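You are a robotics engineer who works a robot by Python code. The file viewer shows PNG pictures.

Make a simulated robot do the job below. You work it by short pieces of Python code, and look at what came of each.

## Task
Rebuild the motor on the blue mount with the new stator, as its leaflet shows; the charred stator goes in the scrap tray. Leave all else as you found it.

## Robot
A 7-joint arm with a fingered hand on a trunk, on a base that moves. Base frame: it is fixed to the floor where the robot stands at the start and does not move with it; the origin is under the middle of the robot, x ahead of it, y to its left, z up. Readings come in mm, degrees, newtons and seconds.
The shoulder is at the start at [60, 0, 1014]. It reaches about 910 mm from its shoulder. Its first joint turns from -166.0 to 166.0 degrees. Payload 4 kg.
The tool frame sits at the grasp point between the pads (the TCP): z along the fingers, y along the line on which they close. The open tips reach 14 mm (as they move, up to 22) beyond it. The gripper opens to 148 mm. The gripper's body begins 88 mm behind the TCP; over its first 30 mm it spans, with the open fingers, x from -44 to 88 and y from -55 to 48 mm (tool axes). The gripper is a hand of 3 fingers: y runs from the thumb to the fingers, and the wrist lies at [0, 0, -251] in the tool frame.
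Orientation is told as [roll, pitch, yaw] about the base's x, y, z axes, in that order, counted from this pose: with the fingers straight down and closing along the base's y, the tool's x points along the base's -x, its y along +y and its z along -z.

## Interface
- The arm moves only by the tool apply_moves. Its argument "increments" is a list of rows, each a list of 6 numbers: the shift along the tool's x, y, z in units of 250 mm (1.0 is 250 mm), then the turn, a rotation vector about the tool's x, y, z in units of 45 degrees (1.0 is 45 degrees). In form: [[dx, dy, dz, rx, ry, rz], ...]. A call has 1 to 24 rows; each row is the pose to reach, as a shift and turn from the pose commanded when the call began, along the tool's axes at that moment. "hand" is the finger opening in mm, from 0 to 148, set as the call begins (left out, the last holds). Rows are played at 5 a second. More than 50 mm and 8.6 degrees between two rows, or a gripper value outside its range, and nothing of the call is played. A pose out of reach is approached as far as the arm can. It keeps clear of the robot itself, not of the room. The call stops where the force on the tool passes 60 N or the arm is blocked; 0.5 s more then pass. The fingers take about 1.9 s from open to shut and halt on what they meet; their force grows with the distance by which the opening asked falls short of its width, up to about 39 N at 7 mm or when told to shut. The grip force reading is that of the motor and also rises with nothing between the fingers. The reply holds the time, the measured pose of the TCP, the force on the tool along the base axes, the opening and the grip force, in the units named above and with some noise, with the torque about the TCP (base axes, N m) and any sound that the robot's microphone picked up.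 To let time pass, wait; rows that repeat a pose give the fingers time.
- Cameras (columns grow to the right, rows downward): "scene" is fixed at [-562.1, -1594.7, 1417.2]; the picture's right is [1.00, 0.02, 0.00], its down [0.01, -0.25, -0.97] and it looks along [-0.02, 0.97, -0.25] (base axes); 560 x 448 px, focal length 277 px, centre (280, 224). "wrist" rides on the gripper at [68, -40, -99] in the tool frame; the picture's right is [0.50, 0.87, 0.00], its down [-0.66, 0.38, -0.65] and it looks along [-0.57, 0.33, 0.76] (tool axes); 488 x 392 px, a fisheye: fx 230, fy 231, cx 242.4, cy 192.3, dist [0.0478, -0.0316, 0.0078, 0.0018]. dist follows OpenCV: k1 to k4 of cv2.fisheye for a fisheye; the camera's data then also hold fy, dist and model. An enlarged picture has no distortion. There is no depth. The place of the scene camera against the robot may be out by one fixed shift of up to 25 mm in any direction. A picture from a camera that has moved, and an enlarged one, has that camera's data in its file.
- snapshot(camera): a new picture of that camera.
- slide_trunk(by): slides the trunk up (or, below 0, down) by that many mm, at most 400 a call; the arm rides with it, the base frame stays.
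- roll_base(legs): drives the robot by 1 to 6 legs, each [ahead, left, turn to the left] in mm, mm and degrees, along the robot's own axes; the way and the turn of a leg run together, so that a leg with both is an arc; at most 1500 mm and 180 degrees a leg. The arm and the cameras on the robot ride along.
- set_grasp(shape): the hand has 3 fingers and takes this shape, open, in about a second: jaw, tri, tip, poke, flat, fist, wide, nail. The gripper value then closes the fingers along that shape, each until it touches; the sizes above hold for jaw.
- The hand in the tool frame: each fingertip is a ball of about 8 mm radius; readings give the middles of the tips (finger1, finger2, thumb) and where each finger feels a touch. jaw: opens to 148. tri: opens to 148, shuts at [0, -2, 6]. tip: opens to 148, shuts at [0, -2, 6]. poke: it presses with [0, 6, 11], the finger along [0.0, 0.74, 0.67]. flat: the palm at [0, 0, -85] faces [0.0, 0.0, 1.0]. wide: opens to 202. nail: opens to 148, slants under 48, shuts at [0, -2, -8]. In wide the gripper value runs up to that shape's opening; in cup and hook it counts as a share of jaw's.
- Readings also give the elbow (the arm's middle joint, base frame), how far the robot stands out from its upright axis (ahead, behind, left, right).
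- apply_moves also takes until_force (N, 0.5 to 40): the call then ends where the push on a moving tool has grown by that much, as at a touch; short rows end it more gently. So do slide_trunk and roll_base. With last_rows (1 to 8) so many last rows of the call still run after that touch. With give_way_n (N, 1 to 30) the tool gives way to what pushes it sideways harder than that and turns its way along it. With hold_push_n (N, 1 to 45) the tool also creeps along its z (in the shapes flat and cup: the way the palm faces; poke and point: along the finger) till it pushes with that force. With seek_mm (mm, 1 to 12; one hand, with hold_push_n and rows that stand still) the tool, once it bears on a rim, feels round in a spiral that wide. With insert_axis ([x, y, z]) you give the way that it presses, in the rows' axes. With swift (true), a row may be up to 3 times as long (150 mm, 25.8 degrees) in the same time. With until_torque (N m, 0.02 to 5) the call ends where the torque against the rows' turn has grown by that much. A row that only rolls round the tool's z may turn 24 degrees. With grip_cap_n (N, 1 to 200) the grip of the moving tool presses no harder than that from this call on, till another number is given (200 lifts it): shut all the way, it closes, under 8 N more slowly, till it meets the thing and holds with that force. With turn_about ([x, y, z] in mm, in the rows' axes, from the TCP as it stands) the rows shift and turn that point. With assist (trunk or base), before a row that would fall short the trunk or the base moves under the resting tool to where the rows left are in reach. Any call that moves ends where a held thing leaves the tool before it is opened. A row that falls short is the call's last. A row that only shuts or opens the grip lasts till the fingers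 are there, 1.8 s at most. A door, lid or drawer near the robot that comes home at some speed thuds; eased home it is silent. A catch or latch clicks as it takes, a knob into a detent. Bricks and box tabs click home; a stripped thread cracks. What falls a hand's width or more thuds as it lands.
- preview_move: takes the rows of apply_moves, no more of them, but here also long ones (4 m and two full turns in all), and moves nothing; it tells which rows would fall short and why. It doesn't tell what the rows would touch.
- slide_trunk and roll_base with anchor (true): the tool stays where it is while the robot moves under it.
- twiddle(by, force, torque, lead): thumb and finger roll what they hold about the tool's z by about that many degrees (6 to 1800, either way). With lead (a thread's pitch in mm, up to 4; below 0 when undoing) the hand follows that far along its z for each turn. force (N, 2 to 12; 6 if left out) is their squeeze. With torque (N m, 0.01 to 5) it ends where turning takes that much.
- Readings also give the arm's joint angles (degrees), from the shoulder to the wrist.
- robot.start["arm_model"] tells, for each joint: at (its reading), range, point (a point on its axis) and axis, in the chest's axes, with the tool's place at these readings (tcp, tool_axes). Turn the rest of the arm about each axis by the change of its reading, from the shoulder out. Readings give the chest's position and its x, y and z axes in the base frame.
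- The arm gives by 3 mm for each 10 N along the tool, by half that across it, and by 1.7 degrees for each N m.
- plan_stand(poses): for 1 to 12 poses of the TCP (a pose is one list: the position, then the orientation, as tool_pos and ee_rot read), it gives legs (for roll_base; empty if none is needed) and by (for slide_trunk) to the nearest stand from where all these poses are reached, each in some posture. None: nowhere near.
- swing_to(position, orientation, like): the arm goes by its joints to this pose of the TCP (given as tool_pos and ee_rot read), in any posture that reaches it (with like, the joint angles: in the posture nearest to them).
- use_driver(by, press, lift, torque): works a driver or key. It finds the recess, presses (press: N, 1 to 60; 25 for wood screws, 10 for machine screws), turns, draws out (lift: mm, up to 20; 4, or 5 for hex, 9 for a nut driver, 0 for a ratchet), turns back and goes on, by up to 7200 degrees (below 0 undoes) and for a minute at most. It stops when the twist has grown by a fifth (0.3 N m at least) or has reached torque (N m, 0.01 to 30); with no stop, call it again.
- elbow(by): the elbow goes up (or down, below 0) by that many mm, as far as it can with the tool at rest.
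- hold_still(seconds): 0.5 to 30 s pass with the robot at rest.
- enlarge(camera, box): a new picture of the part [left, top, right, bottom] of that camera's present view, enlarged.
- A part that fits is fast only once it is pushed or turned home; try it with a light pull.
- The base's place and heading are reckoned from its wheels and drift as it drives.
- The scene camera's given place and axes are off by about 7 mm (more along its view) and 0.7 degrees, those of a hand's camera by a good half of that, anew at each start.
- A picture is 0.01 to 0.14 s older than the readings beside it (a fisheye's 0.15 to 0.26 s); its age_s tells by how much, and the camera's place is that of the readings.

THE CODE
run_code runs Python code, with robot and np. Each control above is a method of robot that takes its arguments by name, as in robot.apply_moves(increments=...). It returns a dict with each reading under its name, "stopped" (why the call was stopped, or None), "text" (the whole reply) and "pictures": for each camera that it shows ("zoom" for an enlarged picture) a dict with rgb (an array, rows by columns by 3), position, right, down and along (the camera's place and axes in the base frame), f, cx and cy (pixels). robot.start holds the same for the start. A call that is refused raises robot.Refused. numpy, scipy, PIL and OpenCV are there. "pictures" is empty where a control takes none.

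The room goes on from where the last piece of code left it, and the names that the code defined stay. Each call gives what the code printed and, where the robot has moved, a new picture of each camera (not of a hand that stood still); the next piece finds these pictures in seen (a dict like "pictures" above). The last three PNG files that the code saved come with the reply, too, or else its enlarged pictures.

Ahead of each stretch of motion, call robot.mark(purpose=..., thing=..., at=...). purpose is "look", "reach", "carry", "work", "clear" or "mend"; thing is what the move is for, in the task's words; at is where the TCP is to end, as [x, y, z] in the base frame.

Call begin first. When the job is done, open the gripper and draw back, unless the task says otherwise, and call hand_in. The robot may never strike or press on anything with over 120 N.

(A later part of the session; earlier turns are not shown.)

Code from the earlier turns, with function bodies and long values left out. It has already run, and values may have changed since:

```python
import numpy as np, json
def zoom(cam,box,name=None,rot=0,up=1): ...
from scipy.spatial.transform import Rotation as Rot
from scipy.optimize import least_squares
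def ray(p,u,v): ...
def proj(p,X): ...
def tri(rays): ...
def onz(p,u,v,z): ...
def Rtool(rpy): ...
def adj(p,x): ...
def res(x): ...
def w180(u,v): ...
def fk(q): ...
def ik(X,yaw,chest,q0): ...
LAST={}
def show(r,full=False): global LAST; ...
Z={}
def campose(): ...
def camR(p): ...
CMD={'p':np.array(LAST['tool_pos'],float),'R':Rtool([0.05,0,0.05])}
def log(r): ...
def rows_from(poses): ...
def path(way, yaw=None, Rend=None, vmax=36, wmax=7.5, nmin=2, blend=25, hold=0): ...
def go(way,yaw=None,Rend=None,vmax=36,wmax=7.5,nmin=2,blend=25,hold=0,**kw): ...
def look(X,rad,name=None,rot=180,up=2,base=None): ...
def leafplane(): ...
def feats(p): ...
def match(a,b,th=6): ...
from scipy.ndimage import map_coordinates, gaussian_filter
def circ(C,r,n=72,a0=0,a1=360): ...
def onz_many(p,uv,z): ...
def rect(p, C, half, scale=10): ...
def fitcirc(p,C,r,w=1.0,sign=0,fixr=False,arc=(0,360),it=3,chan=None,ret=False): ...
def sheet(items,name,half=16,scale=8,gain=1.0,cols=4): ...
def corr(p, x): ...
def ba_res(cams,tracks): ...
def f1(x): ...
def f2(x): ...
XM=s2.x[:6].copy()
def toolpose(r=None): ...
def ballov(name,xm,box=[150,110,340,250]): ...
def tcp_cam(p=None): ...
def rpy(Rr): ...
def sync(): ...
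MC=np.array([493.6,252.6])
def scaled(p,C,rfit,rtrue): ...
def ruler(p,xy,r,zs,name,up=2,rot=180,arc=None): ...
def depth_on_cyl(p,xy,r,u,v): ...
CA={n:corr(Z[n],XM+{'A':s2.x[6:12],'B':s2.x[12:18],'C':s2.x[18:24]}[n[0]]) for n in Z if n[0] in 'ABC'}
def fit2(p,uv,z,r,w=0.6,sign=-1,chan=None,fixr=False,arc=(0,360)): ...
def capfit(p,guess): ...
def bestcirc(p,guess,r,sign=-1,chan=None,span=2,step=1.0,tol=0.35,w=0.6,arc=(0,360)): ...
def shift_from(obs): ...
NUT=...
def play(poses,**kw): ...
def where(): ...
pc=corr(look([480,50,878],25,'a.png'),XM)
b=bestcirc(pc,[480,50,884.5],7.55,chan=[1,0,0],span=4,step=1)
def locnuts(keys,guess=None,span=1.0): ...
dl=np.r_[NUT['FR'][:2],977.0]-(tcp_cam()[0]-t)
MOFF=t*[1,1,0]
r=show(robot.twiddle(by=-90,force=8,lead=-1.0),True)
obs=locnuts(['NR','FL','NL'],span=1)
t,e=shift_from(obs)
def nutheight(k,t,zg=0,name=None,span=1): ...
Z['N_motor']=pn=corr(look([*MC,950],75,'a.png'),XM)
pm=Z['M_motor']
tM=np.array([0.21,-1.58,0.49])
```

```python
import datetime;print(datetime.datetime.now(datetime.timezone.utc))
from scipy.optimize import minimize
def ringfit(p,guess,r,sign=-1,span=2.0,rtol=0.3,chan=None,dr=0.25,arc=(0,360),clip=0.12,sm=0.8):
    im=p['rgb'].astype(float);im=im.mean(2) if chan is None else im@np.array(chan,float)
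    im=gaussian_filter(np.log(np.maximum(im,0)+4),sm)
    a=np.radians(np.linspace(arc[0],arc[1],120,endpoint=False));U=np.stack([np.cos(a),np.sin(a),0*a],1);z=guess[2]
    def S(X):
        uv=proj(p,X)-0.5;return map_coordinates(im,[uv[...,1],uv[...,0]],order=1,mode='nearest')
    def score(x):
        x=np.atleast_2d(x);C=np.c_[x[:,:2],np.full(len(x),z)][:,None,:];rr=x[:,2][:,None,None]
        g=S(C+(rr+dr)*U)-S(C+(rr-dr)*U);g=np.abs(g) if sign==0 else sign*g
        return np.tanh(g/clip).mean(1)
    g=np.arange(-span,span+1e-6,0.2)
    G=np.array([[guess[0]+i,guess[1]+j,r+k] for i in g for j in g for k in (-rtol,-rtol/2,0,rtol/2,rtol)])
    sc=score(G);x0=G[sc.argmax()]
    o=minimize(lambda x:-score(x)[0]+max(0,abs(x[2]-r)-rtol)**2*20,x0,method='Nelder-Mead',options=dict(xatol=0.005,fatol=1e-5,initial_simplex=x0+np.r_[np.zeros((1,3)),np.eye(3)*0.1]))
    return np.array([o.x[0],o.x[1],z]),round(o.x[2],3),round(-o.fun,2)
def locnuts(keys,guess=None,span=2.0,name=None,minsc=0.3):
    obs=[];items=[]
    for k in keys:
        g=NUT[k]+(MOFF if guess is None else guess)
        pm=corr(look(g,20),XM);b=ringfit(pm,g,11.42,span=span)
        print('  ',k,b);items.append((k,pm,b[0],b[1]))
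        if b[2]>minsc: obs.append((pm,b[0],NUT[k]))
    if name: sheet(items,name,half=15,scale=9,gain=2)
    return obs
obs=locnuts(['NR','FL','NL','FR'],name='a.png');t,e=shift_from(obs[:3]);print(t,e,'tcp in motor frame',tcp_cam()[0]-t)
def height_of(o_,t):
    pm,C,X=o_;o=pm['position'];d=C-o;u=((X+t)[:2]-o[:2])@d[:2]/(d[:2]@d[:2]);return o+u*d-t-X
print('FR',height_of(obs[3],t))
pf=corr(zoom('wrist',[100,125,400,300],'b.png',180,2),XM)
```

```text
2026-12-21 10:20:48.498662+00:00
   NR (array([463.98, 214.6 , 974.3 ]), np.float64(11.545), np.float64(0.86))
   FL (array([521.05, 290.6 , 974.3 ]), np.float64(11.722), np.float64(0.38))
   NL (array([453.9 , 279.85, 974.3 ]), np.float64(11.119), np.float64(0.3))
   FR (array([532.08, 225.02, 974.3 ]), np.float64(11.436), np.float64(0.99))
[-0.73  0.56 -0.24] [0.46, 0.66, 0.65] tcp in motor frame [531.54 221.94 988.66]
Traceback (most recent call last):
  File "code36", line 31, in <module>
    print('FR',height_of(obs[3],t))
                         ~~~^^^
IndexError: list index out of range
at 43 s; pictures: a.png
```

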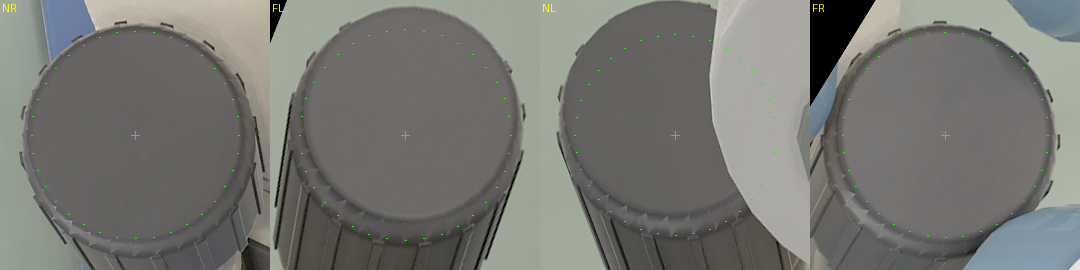

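```python
obs=locnuts(['NR','FL','NL','FR'],guess=np.array([-0.7,1,0]),span=3,name='a.png',minsc=0.2);t,e=shift_from(obs[:3]);print(t,e,'tcp in motor frame',tcp_cam()[0]-t)
def height_of(o_,t):
    pm,C,X=o_;o=pm['position'];d=C-o;u=((X+t)[:2]-o[:2])@d[:2]/(d[:2]@d[:2]);return o+u*d-t-X
print('FR',height_of(obs[3],t))
pf=corr(zoom('wrist',[110,125,390,290],'b.png',180,2),XM)
```

```text
NR (array([463.99, 214.64, 974.3 ]), np.float64(11.548), np.float64(0.87))
   FL (array([521.54, 292.65, 974.3 ]), np.float64(11.468), np.float64(0.87))
   NL (array([453.55, 282.51, 974.3 ]), np.float64(11.492), np.float64(0.44))
   FR (array([532.08, 225.02, 974.3 ]), np.float64(11.437), np.float64(0.99))
[-0.88  0.05  1.1 ] [0.06, 0.09, 0.07] tcp in motor frame [531.69 222.45 987.32]
FR [ 0.07 -0.05  0.39]
at 43 s; pictures: a.png, b.png
```

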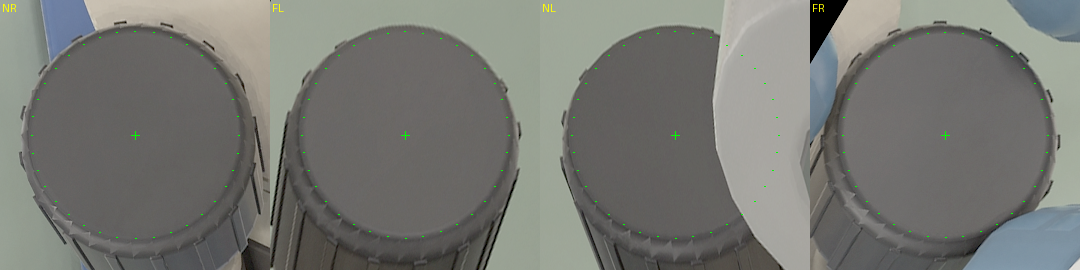

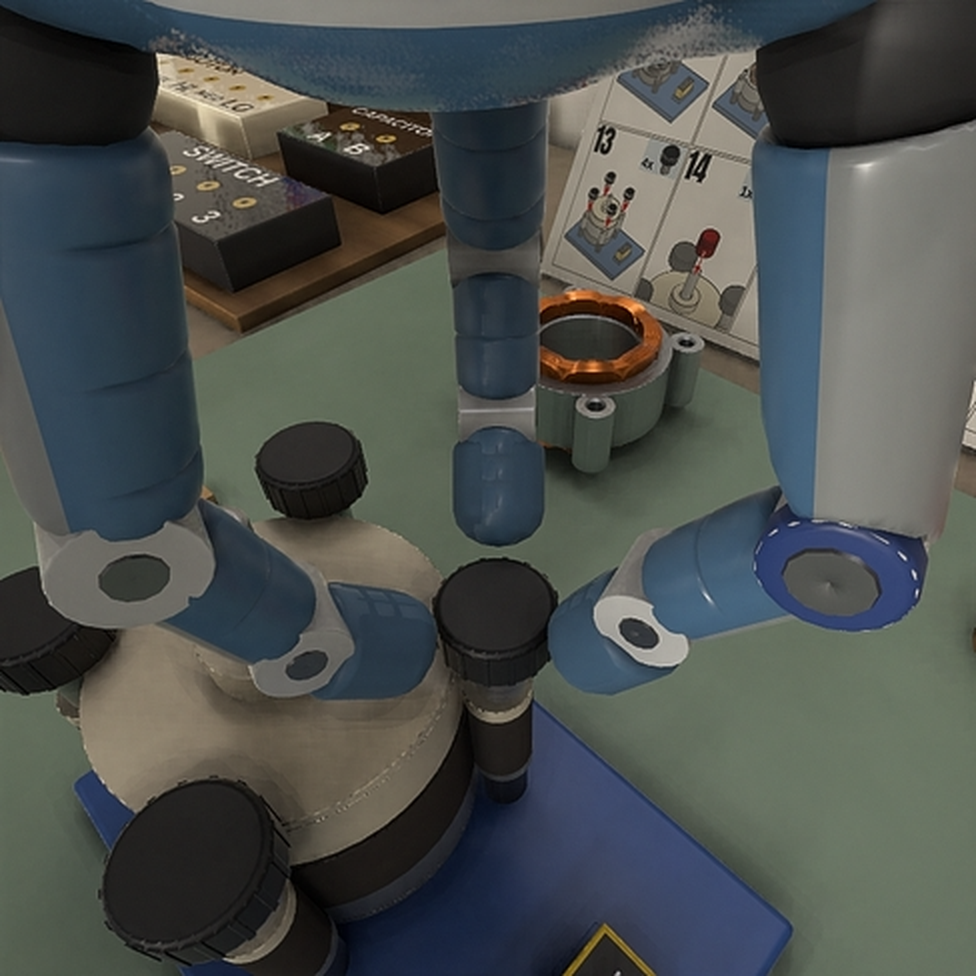

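```python
P,R=tcp_cam()
def toolray(p,uv):
    o,d=ray(p,*uv);return R.T@(o-P),R.T@d
def fplane(p,uv,ang,w):
    o,d=toolray(p,uv);er=np.array([np.cos(np.radians(ang)),np.sin(np.radians(ang)),0]);n=np.array([er[1],-er[0],0])
    s_=(w-o@n)/(d@n);X=o+s_*d;return X@er,X[2]
for w in (8,9,10):
    print(w,'distal',fplane(pf,w180(307,665),30,w),'middle',fplane(pf,w180(135,578),30,w))
    print('   thumb distal',fplane(pf,w180(638,633),-90,-w),'middle',fplane(pf,w180(830,588),-90,-w-2))
def wid(uv1,uv2,r):
    out=[]
    for uv in(uv1,uv2):
        o,d=toolray(pf,uv);er=np.array([np.cos(np.radians(150)),np.sin(np.radians(150)),0]);s_=(r-o@er)/(d@er);out.append(o+s_*d)
    return np.linalg.norm(out[0]-out[1]),out[0][2]
print(wid(w180(458,408),w180(535,408),27),wid(w180(449,262),w180(543,262),40),wid(w180(453,480),w180(545,480),22),wid(w180(454,320),w180(539,320),33))
```

```text
8 distal (np.float64(36.917287126370475), np.float64(-8.848119099629912)) middle (np.float64(49.39692649644285), np.float64(-38.5931959703226))
   thumb distal (np.float64(30.825454356211825), np.float64(-12.80729484341083)) middle (np.float64(50.85437034017256), np.float64(-39.541350675767866))
9 distal (np.float64(36.876427367799955), np.float64(-10.27535248559765)) middle (np.float64(49.156455543924544), np.float64(-39.54465837187659))
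   thumb distal (np.float64(31.054589981515374), np.float64(-14.302783378895427)) middle (np.float64(50.72779816168409), np.float64(-40.60529500223207))
10 distal (np.float64(36.83556760922943), np.float64(-11.70258587156539)) middle (np.float64(48.91598459140623), np.float64(-40.49612077343059))
   thumb distal (np.float64(31.28372560681892), np.float64(-15.798271914380024)) middle (np.float64(50.60122598319562), np.float64(-41.66923932869628))
(np.float64(15.040103021325269), np.float64(-17.226144874162472)) (np.float64(17.113066867430632), np.float64(-40.05902055262616)) (np.float64(19.045846037164765), np.float64(-2.6727333759501875)) (np.float64(15.615729131599814), np.float64(-32.577675391756415))
at 43 s; pictures: none, as the robot has not moved
```

```python
sync();CMD['R']=Rtool([0,0,23]);
robot.mark(purpose='work',thing='nut (far right)',at=[531.5,224,980])
dl=np.r_[NUT['FR'][:2],980.0]-(tcp_cam()[0]-t)
r=go(CMD['p']+dl,yaw=18,vmax=4,hand=33,hold=1,until_force=3);where()
MOFF=t*[1,1,0]
obs=locnuts(['NR','FL','NL','FR'],span=2,minsc=0.2);t,e=shift_from(obs[:3]);print(t,e,'tcp in motor frame',tcp_cam()[0]-t,height_of(obs[3],t))
p=zoom('scene',[436,200,474,238],'c.png',0,2)
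```

```text
clock: 44.4 | tool_pos: [532.6, 224.3, 980.7] | ee_rot: [0.2, 0.0, 18.2] | contact_force: [0.7, 0.1, 0.1] | moment: [0.0, 0.02, 0.01] | finger_gap: 33.7 | gripper_force: 0.1
   tcp(cam) [532.1  223.46 980.58] [ 0.27  0.01 18.21] cmd [531.42 224.15 981.1 ] [ 0.  0. 18.] tips [[21.3, 12.3, 4.7], [-20.7, 11.9, 5.7], [0.2, -25.0, 5.3]]
   NR (array([464.64, 213.65, 974.3 ]), np.float64(11.472), np.float64(0.88))
   FL (array([522.07, 290.98, 974.3 ]), np.float64(11.409), np.float64(0.82))
   NL (array([454.48, 281.27, 974.3 ]), np.float64(11.421), np.float64(0.5))
   FR (array([532.25, 223.7 , 974.3 ]), np.float64(11.37), np.float64(0.99))
[-0.22 -0.65  0.49] [0.17, 0.24, 0.11] tcp in motor frame [532.32 224.11 980.09] [-0.01  0.01 -0.08]
at 44 s; pictures: scene, wrist, c.png
```

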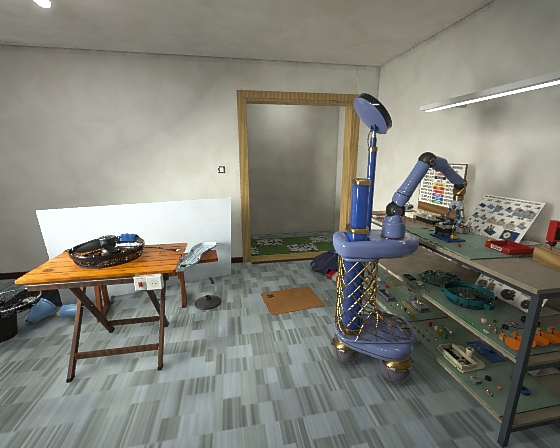

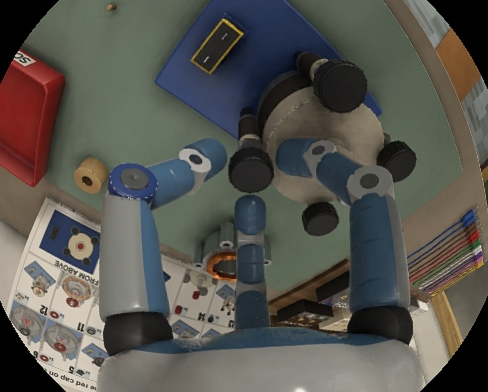

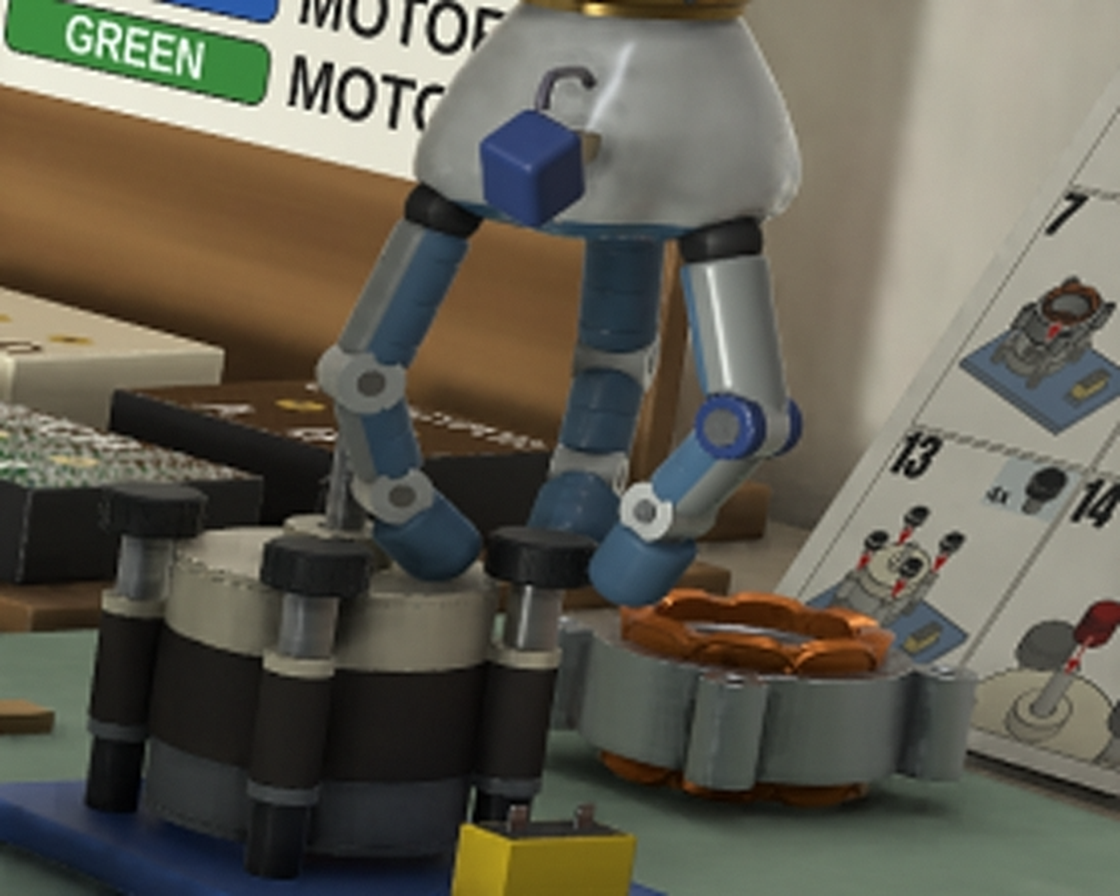

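```python
P0=CMD['p'].copy()
r=play([(P0,Rtool([0,0,y])) for y in (18,18)],hand=19,grip_cap_n=10);where()
look(NUT['FR'],40,'a.png')
```

```text
clock: 45.7 | tool_pos: [532.1, 224.1, 980.5] | ee_rot: [0.2, 0.0, 18.2] | contact_force: [-0.8, -0.7, 0.7] | mean force: [-0.6, -0.01, 0.19] | moment: [0.01, 0.01, -0.01] | finger_gap: 24.9 | gripper_force: 6.9 | touch: [[12.7, 7.4, 6.2], [-8.3, 5.9, 5.4], [0.4, -13.0, 5.7]]
   tcp(cam) [531.56 223.36 980.36] [ 0.25  0.01 18.25] cmd [531.42 224.15 981.1 ] [ 0.  0. 18.] tips [[17.4, 11.0, 6.0], [-15.5, 8.9, 4.7], [-0.3, -18.6, 4.3]]
at 46 s; pictures: scene, wrist, a.png
```

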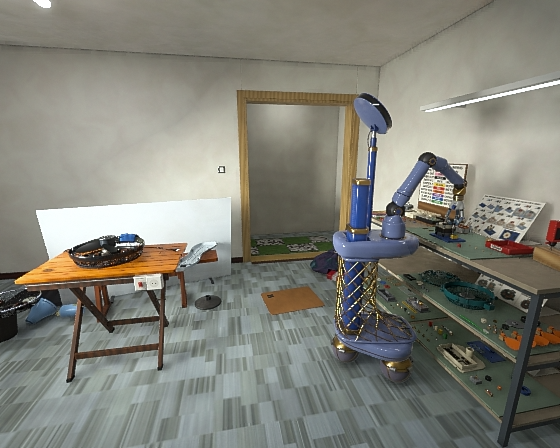

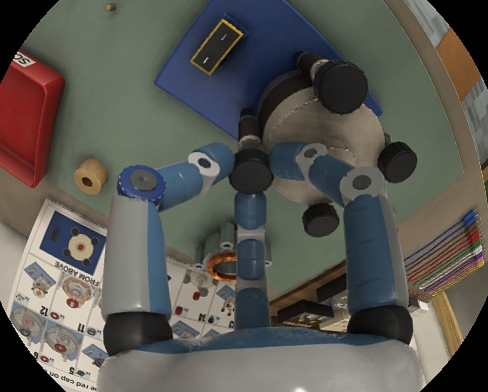

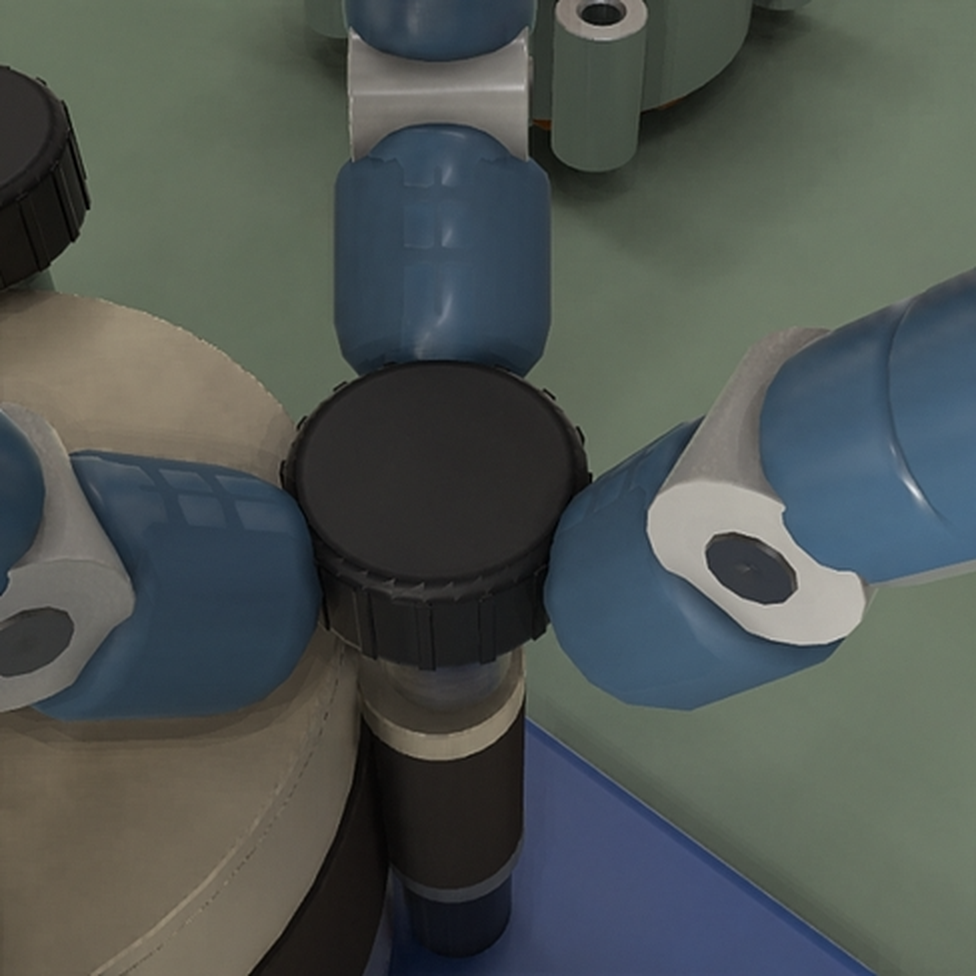

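```python
def pnp(obs,srot=0.15,spt=0.06):
    p0=obs[0][0];o=p0['position'];D=[(C-o)/np.linalg.norm(C-o) for _,C,_ in obs]
    def f(x):
        Rr=Rot.from_rotvec(x[3:],degrees=True).as_matrix();c=x[:3]
        return np.r_[np.concatenate([np.cross(X-c,Rr@d)/spt for d,(_,_,X) in zip(D,obs)]),x[3:]/srot]
    s=least_squares(f,np.r_[o,0,0,0]);Rr=Rot.from_rotvec(s.x[3:],degrees=True).as_matrix()
    return s.x[:3],Rr,round(float(np.sqrt(np.mean(s.fun[:-3]**2))*spt),3)
def moved(p,c,Rr):
    q=dict(p);q['position']=np.array(c)
    for k in('right','down','along'): q[k]=Rr@p[k]
    return q
CAL=[]
def locate(keys,tgt=None,zg=0,span=2.5,minsc=0.35,verbose=False):
    obs=[]
    for k in keys:
        g=NUT[k]+MOFF;pm=corr(look(g,20),XM);b=ringfit(pm,g,11.42,span=span)
        if verbose: print('  ',k,b)
        if b[2]>minsc: obs.append((pm,b[0],NUT[k]))
    c,Rr,e=pnp(obs);p0=obs[0][0];P,R=tcp_cam()
    Pm=c+Rr@(P-p0['position']);Rm=Rr@R
    out=dict(P=Pm,R=Rm,c=c,Rr=Rr,e=e,n=len(obs))
    CAL.append(dict(c=c,cR=Rr@camR(p0),cmd=CMD['p'].copy(),cmdR=CMD['R'].copy(),gap=LAST['finger_gap'],F=LAST['contact_force'],tips=LAST['fingertips'],tp=LAST['tool_pos'],P=P))
    if tgt:
        g=NUT[tgt]+[0,0,zg];pm=moved(corr(look(g+MOFF,20),XM),c,Rr);b=ringfit(pm,g,11.42,span=1.6)
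        d=b[0]-c;u=(g[:2]-c[:2])@d[:2]/(d[:2]@d[:2]);out['nut']=c+u*d-NUT[tgt];out['sc']=b[2];out['pm']=pm
    print('   in motor frame',Pm,rpy(Rm),'n',len(obs),'e',e,'| nut',out.get('nut'),out.get('sc'))
    return out
def ribphase(pm,X):
    a=np.radians(np.arange(0,360,1.0));im=gaussian_filter(pm['rgb'].astype(float).mean(2),0.7)
    ca=np.arctan2(*(pm['position']-X)[1::-1]);m=np.cos(a-ca)>0.8
    prof=0
    for dz in (3,4.5,6,7.5):
        uv=proj(pm,X+np.stack([12.7*np.cos(a),12.7*np.sin(a),0*a-dz],1))-0.5;prof=prof+map_coordinates(im,[uv[:,1],uv[:,0]],order=1)
    return a[m],prof[m]
L=locate(['NR','FL','NL'],'FR')
r=play([(P0,Rtool([0,0,y])) for y in (36,60,80,90,90)]);where()
L=locate(['NR','FL','NL'],'FR',verbose=True)
look(NUT['FR'],40,'a.png')
```

```text
in motor frame [532.29 224.03 979.34] [ 0.18 -0.06 18.33] n 3 e 0.015 | nut [ 0.02 -0.02  0.44] 0.99
clock: 46.9 | tool_pos: [531.3, 225.0, 980.0] | ee_rot: [0.0, -0.2, 90.3] | contact_force: [-4.3, -0.3, -0.6] | moment: [-0.02, 0.03, -0.06] | finger_gap: 24.9 | gripper_force: 9.8 | touch: [[12.2, 8.3, 4.9], [-9.2, 7.0, 5.5], [0.1, -12.0, 5.0]]
   tcp(cam) [532.65 222.05 979.67] [ 0.12 -0.16 90.47] cmd [531.42 224.15 981.1 ] [ 0.  0. 90.] tips [[16.3, 10.7, 5.0], [-15.5, 8.9, 4.7], [-0.2, -17.3, 5.0]]
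   NR (array([465.07, 211.59, 974.3 ]), np.float64(11.515), np.float64(0.13))
   FL (array([520.89, 293.96, 974.3 ]), np.float64(11.722), np.float64(0.15))
   NL (array([455.63, 280.1 , 974.3 ]), np.float64(11.446), np.float64(0.06))
Traceback (most recent call last):
  File "code41", line 38, in <module>
    L=locate(['NR','FL','NL'],'FR',verbose=True)
  File "code41", line 20, in locate
    c,Rr,e=pnp(obs);p0=obs[0][0];P,R=tcp_cam()
           ~~~^^^^^
  File "code41", line 3, in pnp
    p0=obs[0][0];o=p0['position'];D=[(C-o)/np.linalg.norm(C-o) for _,C,_ in obs]
       ~~~^^^
IndexError: list index out of range
at 47 s; pictures: scene, wrist, 284_zoom.png, 286_zoom.png, 288_zoom.png
```

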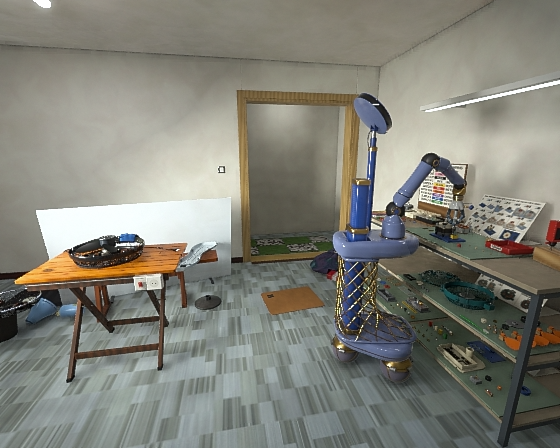

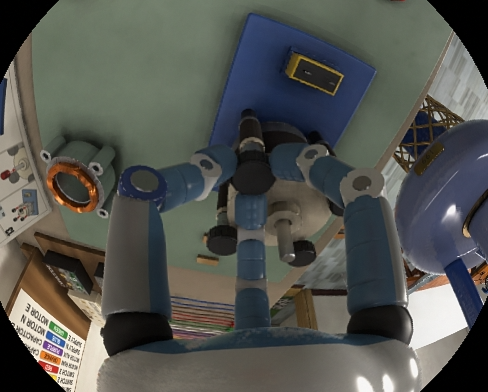

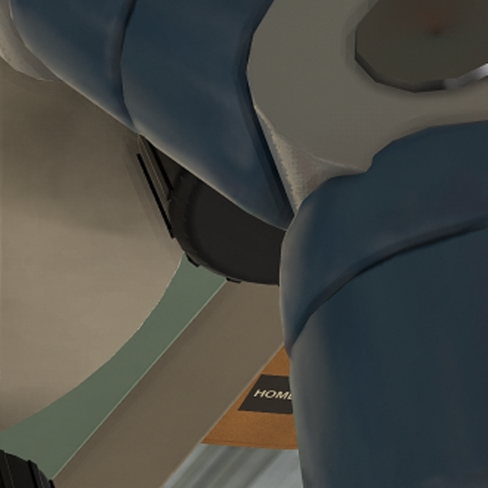

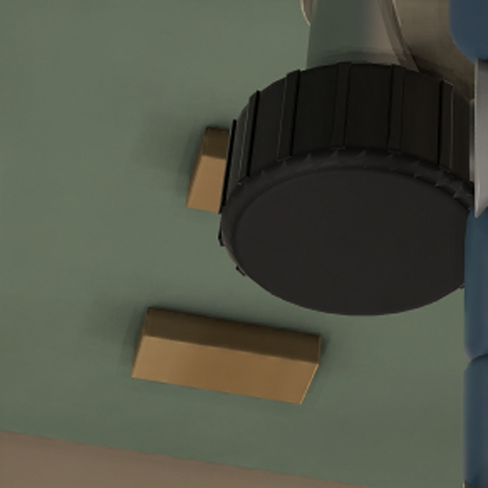

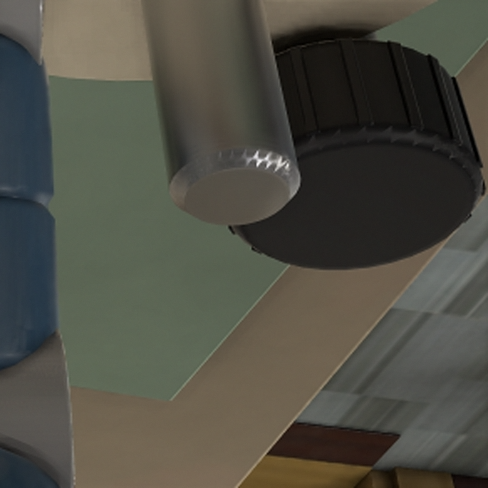

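```python
P1=P0+[-1.5,-0.3,0]
r=play([(P0,Rtool([0,0,y])) for y in (90,72,48,24)]+[(P1,Rtool([0,0,17]))],hand=32);where()
L=locate(['NR','FL','NL'],'FR',0.8)
P0=P1
def stroke_out(P0,y0,dirn=1,grip=19,cap=10,**kw):
    return play([(P0,Rtool([0,0,y0+dirn*y])) for y in (0,14,38,62,76)],hand=grip,grip_cap_n=cap,**kw)
def stroke_back(P0,P1,y0,dirn=1,opn=32):
    return play([(P0,Rtool([0,0,y0+dirn*y])) for y in (76,56,32,8)]+[(P1,Rtool([0,0,y0]))],hand=opn)
for i in range(2):
    r=stroke_out(P0,17);where()
    r=stroke_back(P0,P0+[0,0,0.3],17);P0=CMD['p'].copy();where()
    L=locate(['NR','FL','NL'],'FR',L['nut'][2]+0.4)
```

```text
clock: 49.7 | tool_pos: [530.9, 225.3, 980.3] | ee_rot: [0.2, 0.2, 17.0] | contact_force: [-0.3, 0.2, -0.1] | moment: [-0.03, 0.01, 0.0] | finger_gap: 30.9 | gripper_force: 0.0
   tcp(cam) [530.   223.16 980.33] [ 0.2   0.17 17.01] cmd [529.92 223.85 981.1 ] [ 0.  0. 17.] tips [[21.5, 11.9, 6.1], [-20.2, 12.4, 5.2], [0.1, -23.5, 5.4]]
   in motor frame [530.85 223.49 980.78] [ 0.82 -0.7  19.31] n 2 e 0.14 | nut [ 0.12 -0.09  0.87] 0.99
clock: 51.6 | tool_pos: [530.7, 224.0, 979.9] | ee_rot: [0.0, -0.2, 93.1] | contact_force: [-1.2, -3.6, 0.2] | moment: [-0.02, 0.01, -0.08] | finger_gap: 23.6 | gripper_force: 9.9 | touch: [[11.0, 7.5, 4.3], [-10.1, 7.0, 4.9], [1.4, -12.8, 6.0]]
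   tcp(cam) [532.58 221.07 980.18] [ 0.07 -0.11 93.2 ] cmd [529.92 223.85 981.1 ] [ 0.  0. 93.] tips [[15.7, 9.3, 5.0], [-15.7, 9.0, 4.9], [-0.2, -18.6, 5.8]]
clock: 53.7 | tool_pos: [531.5, 223.9, 979.8] | ee_rot: [0.4, 0.1, 17.1] | contact_force: [0.0, -0.2, -0.8] | moment: [-0.01, -0.03, 0.05] | finger_gap: 32.5 | gripper_force: 0.1
   tcp(cam) [530.69 223.86 980.67] [ 0.27 -0.16 17.03] cmd [529.92 223.85 981.4 ] [ 0.  0. 17.] tips [[20.2, 11.6, 5.4], [-21.3, 12.3, 6.1], [-0.3, -24.3, 6.0]]
   in motor frame [531.03 224.28 979.44] [ 0.43 -0.25 17.47] n 3 e 0.025 | nut [-0.13  0.1   0.47] 0.99
clock: 55.8 | tool_pos: [530.7, 224.0, 980.7] | ee_rot: [0.3, -0.1, 93.3] | contact_force: [-2.1, -1.9, -0.3] | moment: [-0.02, 0.01, -0.04] | finger_gap: 24.2 | gripper_force: 9.8 | touch: [[11.3, 6.7, 4.8], [-10.5, 6.5, 5.7], [0.7, -13.5, 5.6]]
   tcp(cam) [530.35 222.02 981.3 ] [ 0.22 -0.21 93.34] cmd [529.92 223.85 981.4 ] [ 0.  0. 93.] tips [[16.0, 10.4, 5.7], [-15.2, 9.1, 4.6], [0.7, -19.4, 5.8]]
clock: 57.9 | tool_pos: [531.1, 224.2, 979.7] | ee_rot: [0.3, -0.1, 16.9] | contact_force: [0.3, -0.1, -0.2] | moment: [-0.02, -0.01, -0.03] | finger_gap: 30.9 | gripper_force: 0.0
   tcp(cam) [529.68 222.99 980.39] [ 0.32 -0.14 16.98] cmd [529.92 223.85 981.7 ] [ 0.  0. 17.] tips [[21.2, 12.3, 6.4], [-20.5, 12.1, 6.2], [0.7, -24.5, 6.3]]
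   in motor frame [530.09 223.9  980.33] [ 0.55 -0.22 18.4 ] n 3 e 0.077 | nut [-0.08  0.06  0.64] 0.99
at 58 s; pictures: scene, wrist, 326_zoom.png, 328_zoom.png, 331_zoom.png
```

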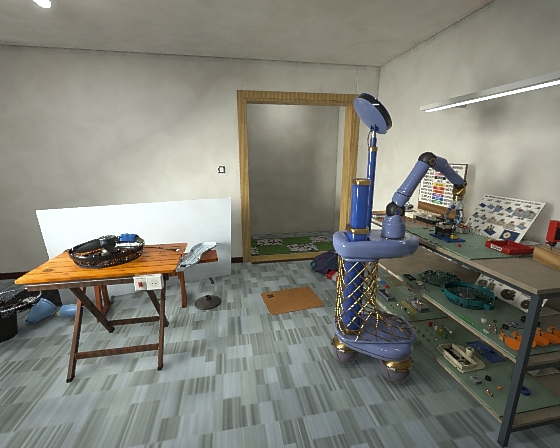

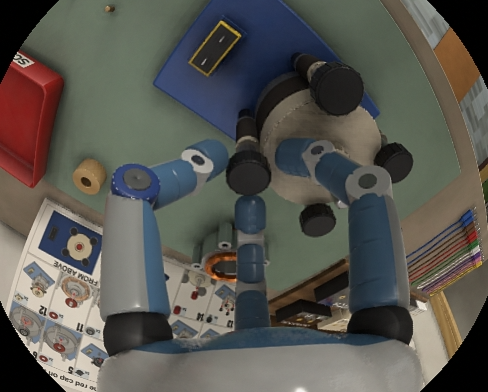

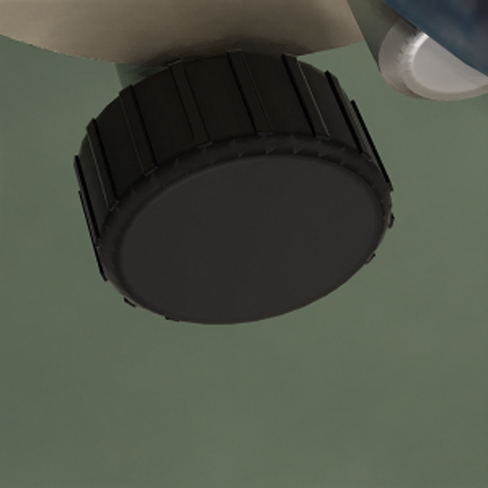

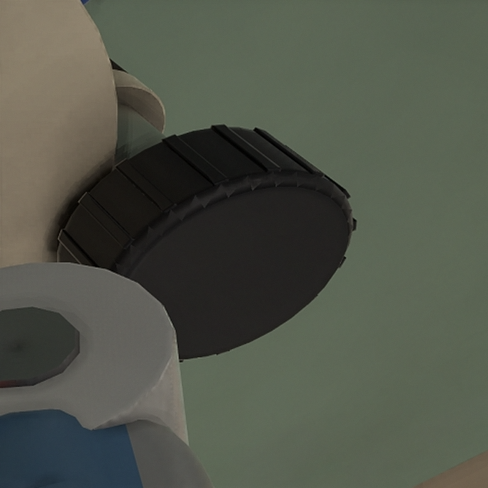

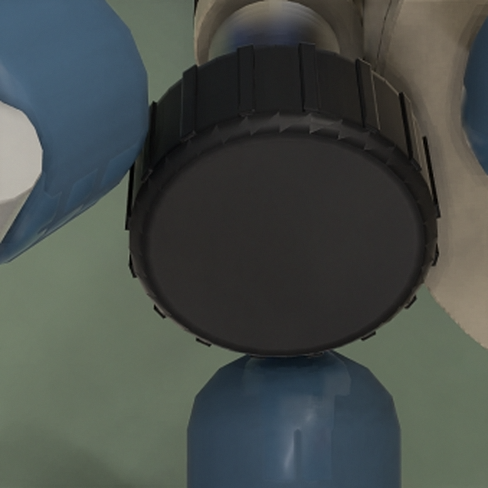

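```python
def pnp(obs,srot=(0.25,0.25,2.0),spt=0.04):
    p0=obs[0][0];o=p0['position'];D=[(C-o)/np.linalg.norm(C-o) for _,C,_ in obs]
    def f(x):
        Rr=Rot.from_rotvec(x[3:],degrees=True).as_matrix();c=x[:3]
        return np.r_[np.concatenate([np.cross(X-c,Rr@d)/spt for d,(_,_,X) in zip(D,obs)]),x[3:]/np.array(srot)]
    s=least_squares(f,np.r_[o,0,0,0]);Rr=Rot.from_rotvec(s.x[3:],degrees=True).as_matrix()
    return s.x[:3],Rr,round(float(np.sqrt(np.mean(s.fun[:-3]**2))*spt),3)
L=locate(['NR','FL','NL'],'FR',0.8,span=4,verbose=True)
print(campose()['age_s'])
look(NUT['FR']-[0,0,20],30,'a.png')
p=zoom('scene',[446,216,462,232],'b.png',0,2)
```

```text
NR (array([464.26, 214.71, 974.3 ]), np.float64(11.386), np.float64(0.88))
   FL (array([523.27, 290.29, 974.3 ]), np.float64(11.299), np.float64(0.8))
   NL (array([456.01, 281.87, 974.3 ]), np.float64(11.332), np.float64(0.47))
   in motor frame [530.32 223.93 980.54] [ 0.44 -0.   18.63] n 3 e 0.003 | nut [ 0.02 -0.02  1.04] 0.99
0.193
at 58 s; pictures: a.png, b.png
```

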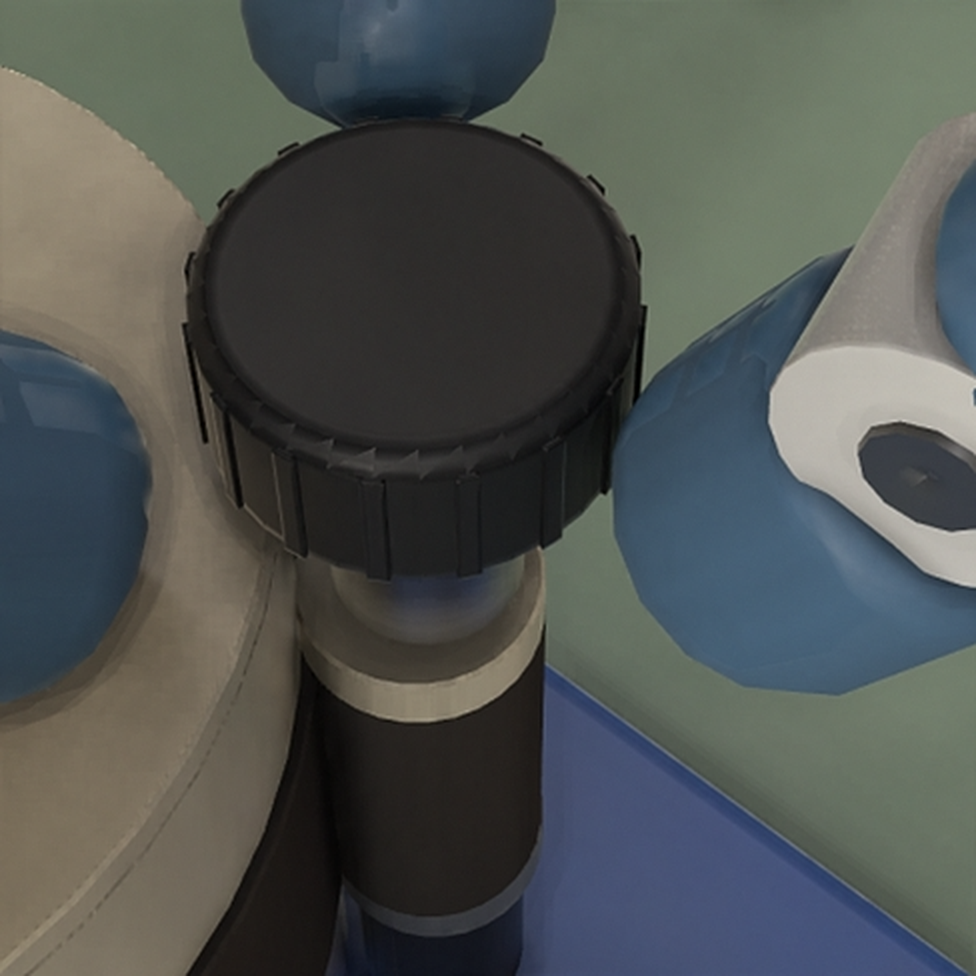

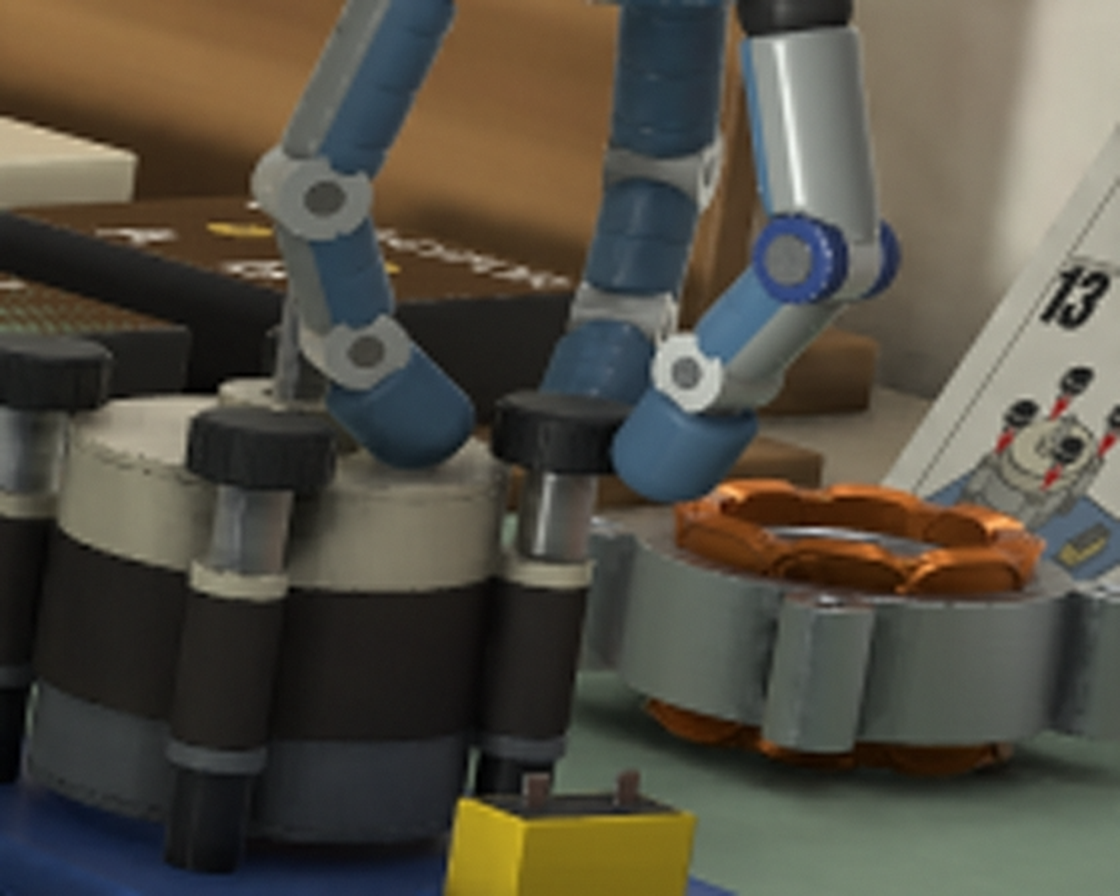

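```python
import io,contextlib
def quiet(f,*a,**k):
    with contextlib.redirect_stdout(io.StringIO()): return f(*a,**k)
def brief(r): return 'F%s M%s gap %.1f g %.1f z %.1f %s %s'%(r['contact_force'],r['moment'][2],r['finger_gap'],r['gripper_force'],r['tool_pos'][2],r.get('heard',''),r['stopped'] or '')
P0=CMD['p']+[0,-0.4,-0.4];CMDsave=None
nst=3;h=L['nut'][2];hs=[h]
for i in range(6):
    r=quiet(stroke_out,CMD['p'].copy(),17);a=brief(r)
    r=quiet(stroke_back,CMD['p'].copy(),P0,17);nst+=1
    L=quiet(locate,['NR','FL','NL'],'FR',h+0.2,span=4);h=L['nut'][2];hs.append(h)
    print(nst,a,'|',brief(r),'| nut',L['nut'],L['sc'],L['e'],L['P'])
    if len(hs)>2 and hs[-1]-hs[-3]<0.15: break
_=look(NUT['FR']-[0,0,20],30,'a.png')
```

```text
4 F[-1.2, -2.5, -0.3] M0.01 gap 25.2 g 10.0 z 979.5   | F[-0.6, -0.6, 0.2] M0.01 gap 31.2 g 0.0 z 979.8   | nut [ 0.14 -0.11  1.48] 0.99 0.006 [530.89 223.3  980.56]
5 F[-1.8, -0.5, 0.0] M-0.05 gap 25.4 g 10.1 z 979.8   | F[-0.1, 0.2, 0.6] M-0.03 gap 32.8 g 0.1 z 980.5   | nut [ 0.06 -0.04  1.52] 0.99 0.0 [530.95 223.26 980.14]
6 F[-1.0, -0.5, -0.2] M-0.04 gap 25.6 g 10.1 z 980.0   | F[0.4, 0.1, 0.6] M-0.01 gap 31.2 g 0.2 z 979.9   | nut [-0.37  0.27  0.78] 0.99 0.023 [530.69 223.7  978.46]
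at 69 s; pictures: scene, wrist, a.png
```

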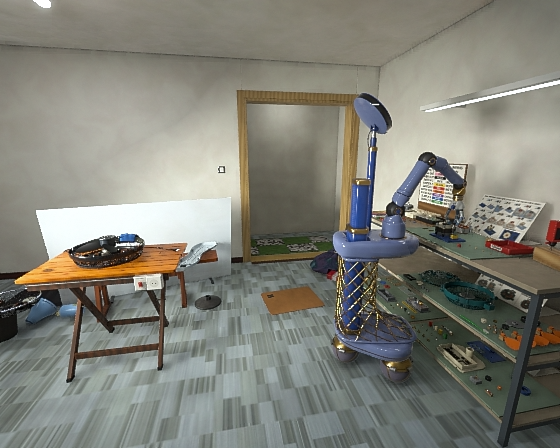

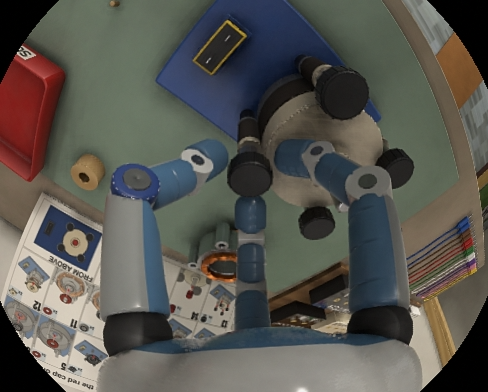

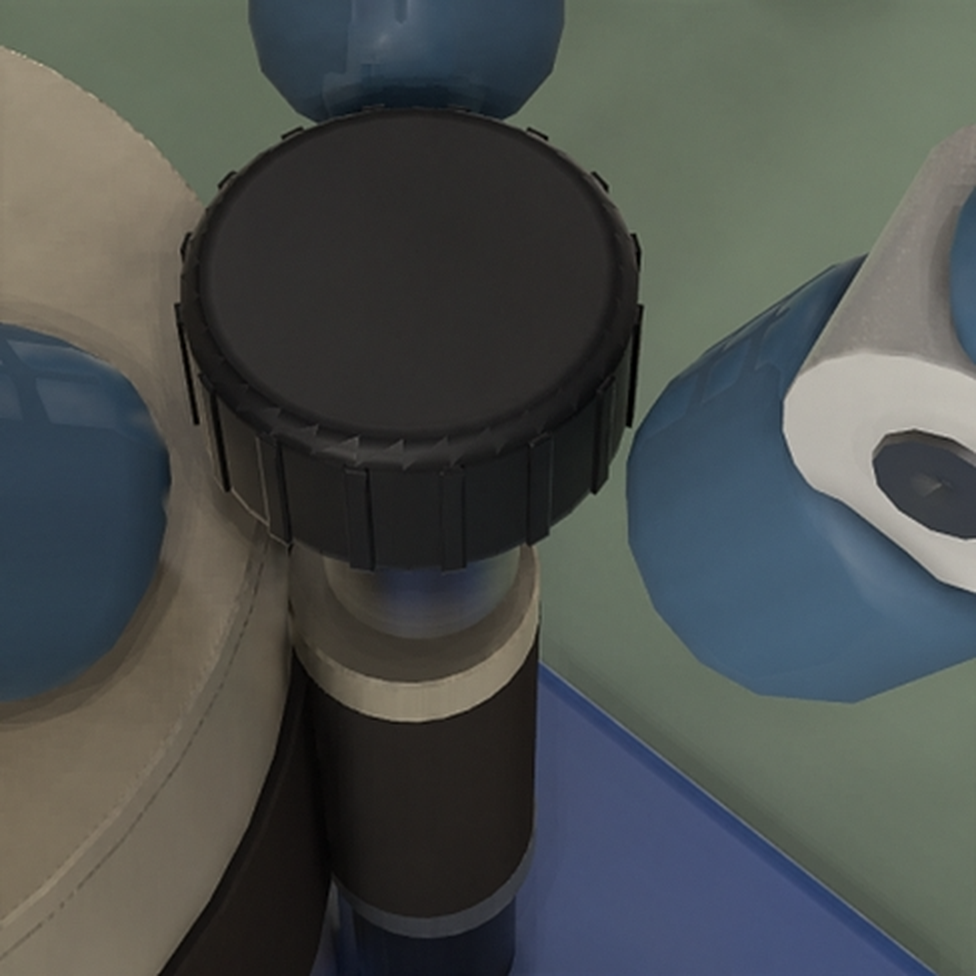

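```python
def locate(keys,tgt=None,zg=0,span=4.0,minsc=0.35,verbose=False):
    pics={k:corr(look(NUT[k]+MOFF,22),XM) for k in keys};p0=pics[keys[0]]
    obs=[]
    for k in keys[:2]:
        b=ringfit(pics[k],NUT[k]+MOFF,11.42,span=span,rtol=0.25)
        if verbose: print('  ',k,b)
        obs.append((pics[k],b[0],NUT[k]))
    c,Rr,e=pnp(obs)
    for k in keys[2:]:
        q=moved(pics[k],c,Rr);b=ringfit(q,NUT[k],11.42,span=1.4,rtol=0.2)
        if verbose: print('  ',k,b)
        if b[2]>minsc: obs.append((pics[k],p0['position']+Rr.T@(b[0]-c),NUT[k]))
    c,Rr,e=pnp(obs);P,R=tcp_cam()
    Pm=c+Rr@(P-p0['position']);Rm=Rr@R
    out=dict(P=Pm,R=Rm,c=c,Rr=Rr,e=e,n=len(obs))
    CAL.append(dict(c=c,cR=Rr@camR(p0),cmd=CMD['p'].copy(),cmdR=CMD['R'].copy(),gap=LAST['finger_gap'],F=LAST['contact_force'],tips=LAST['fingertips'],tp=LAST['tool_pos'],P=P))
    if tgt:
        g=NUT[tgt]+[0,0,zg];pm=moved(corr(look(g+MOFF,20),XM),c,Rr);b=ringfit(pm,g,11.42,span=1.6)
        d=b[0]-c;u=(g[:2]-c[:2])@d[:2]/(d[:2]@d[:2]);out['nut']=c+u*d-NUT[tgt];out['sc']=b[2];out['pm']=pm
    print('   in motor frame',Pm,rpy(Rm),'n',len(obs),'e',e,'| nut',out.get('nut'),out.get('sc'))
    return out
L=locate(['NR','FL','NL'],'FR',1.6,verbose=True,span=5)
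```

```text
NR (array([463.18, 217.49, 974.3 ]), np.float64(11.483), np.float64(0.87))
   FL (array([525.24, 291.53, 974.3 ]), np.float64(11.399), np.float64(0.8))
   NL (array([454.63, 281.28, 974.3 ]), np.float64(11.355), np.float64(0.39))
   in motor frame [530.77 223.54 979.18] [ 0.22 -0.5  20.32] n 3 e 0.011 | nut [-0.21  0.15  1.38] 0.99
at 69 s; pictures: 391_zoom.png, 393_zoom.png, 396_zoom.png
```

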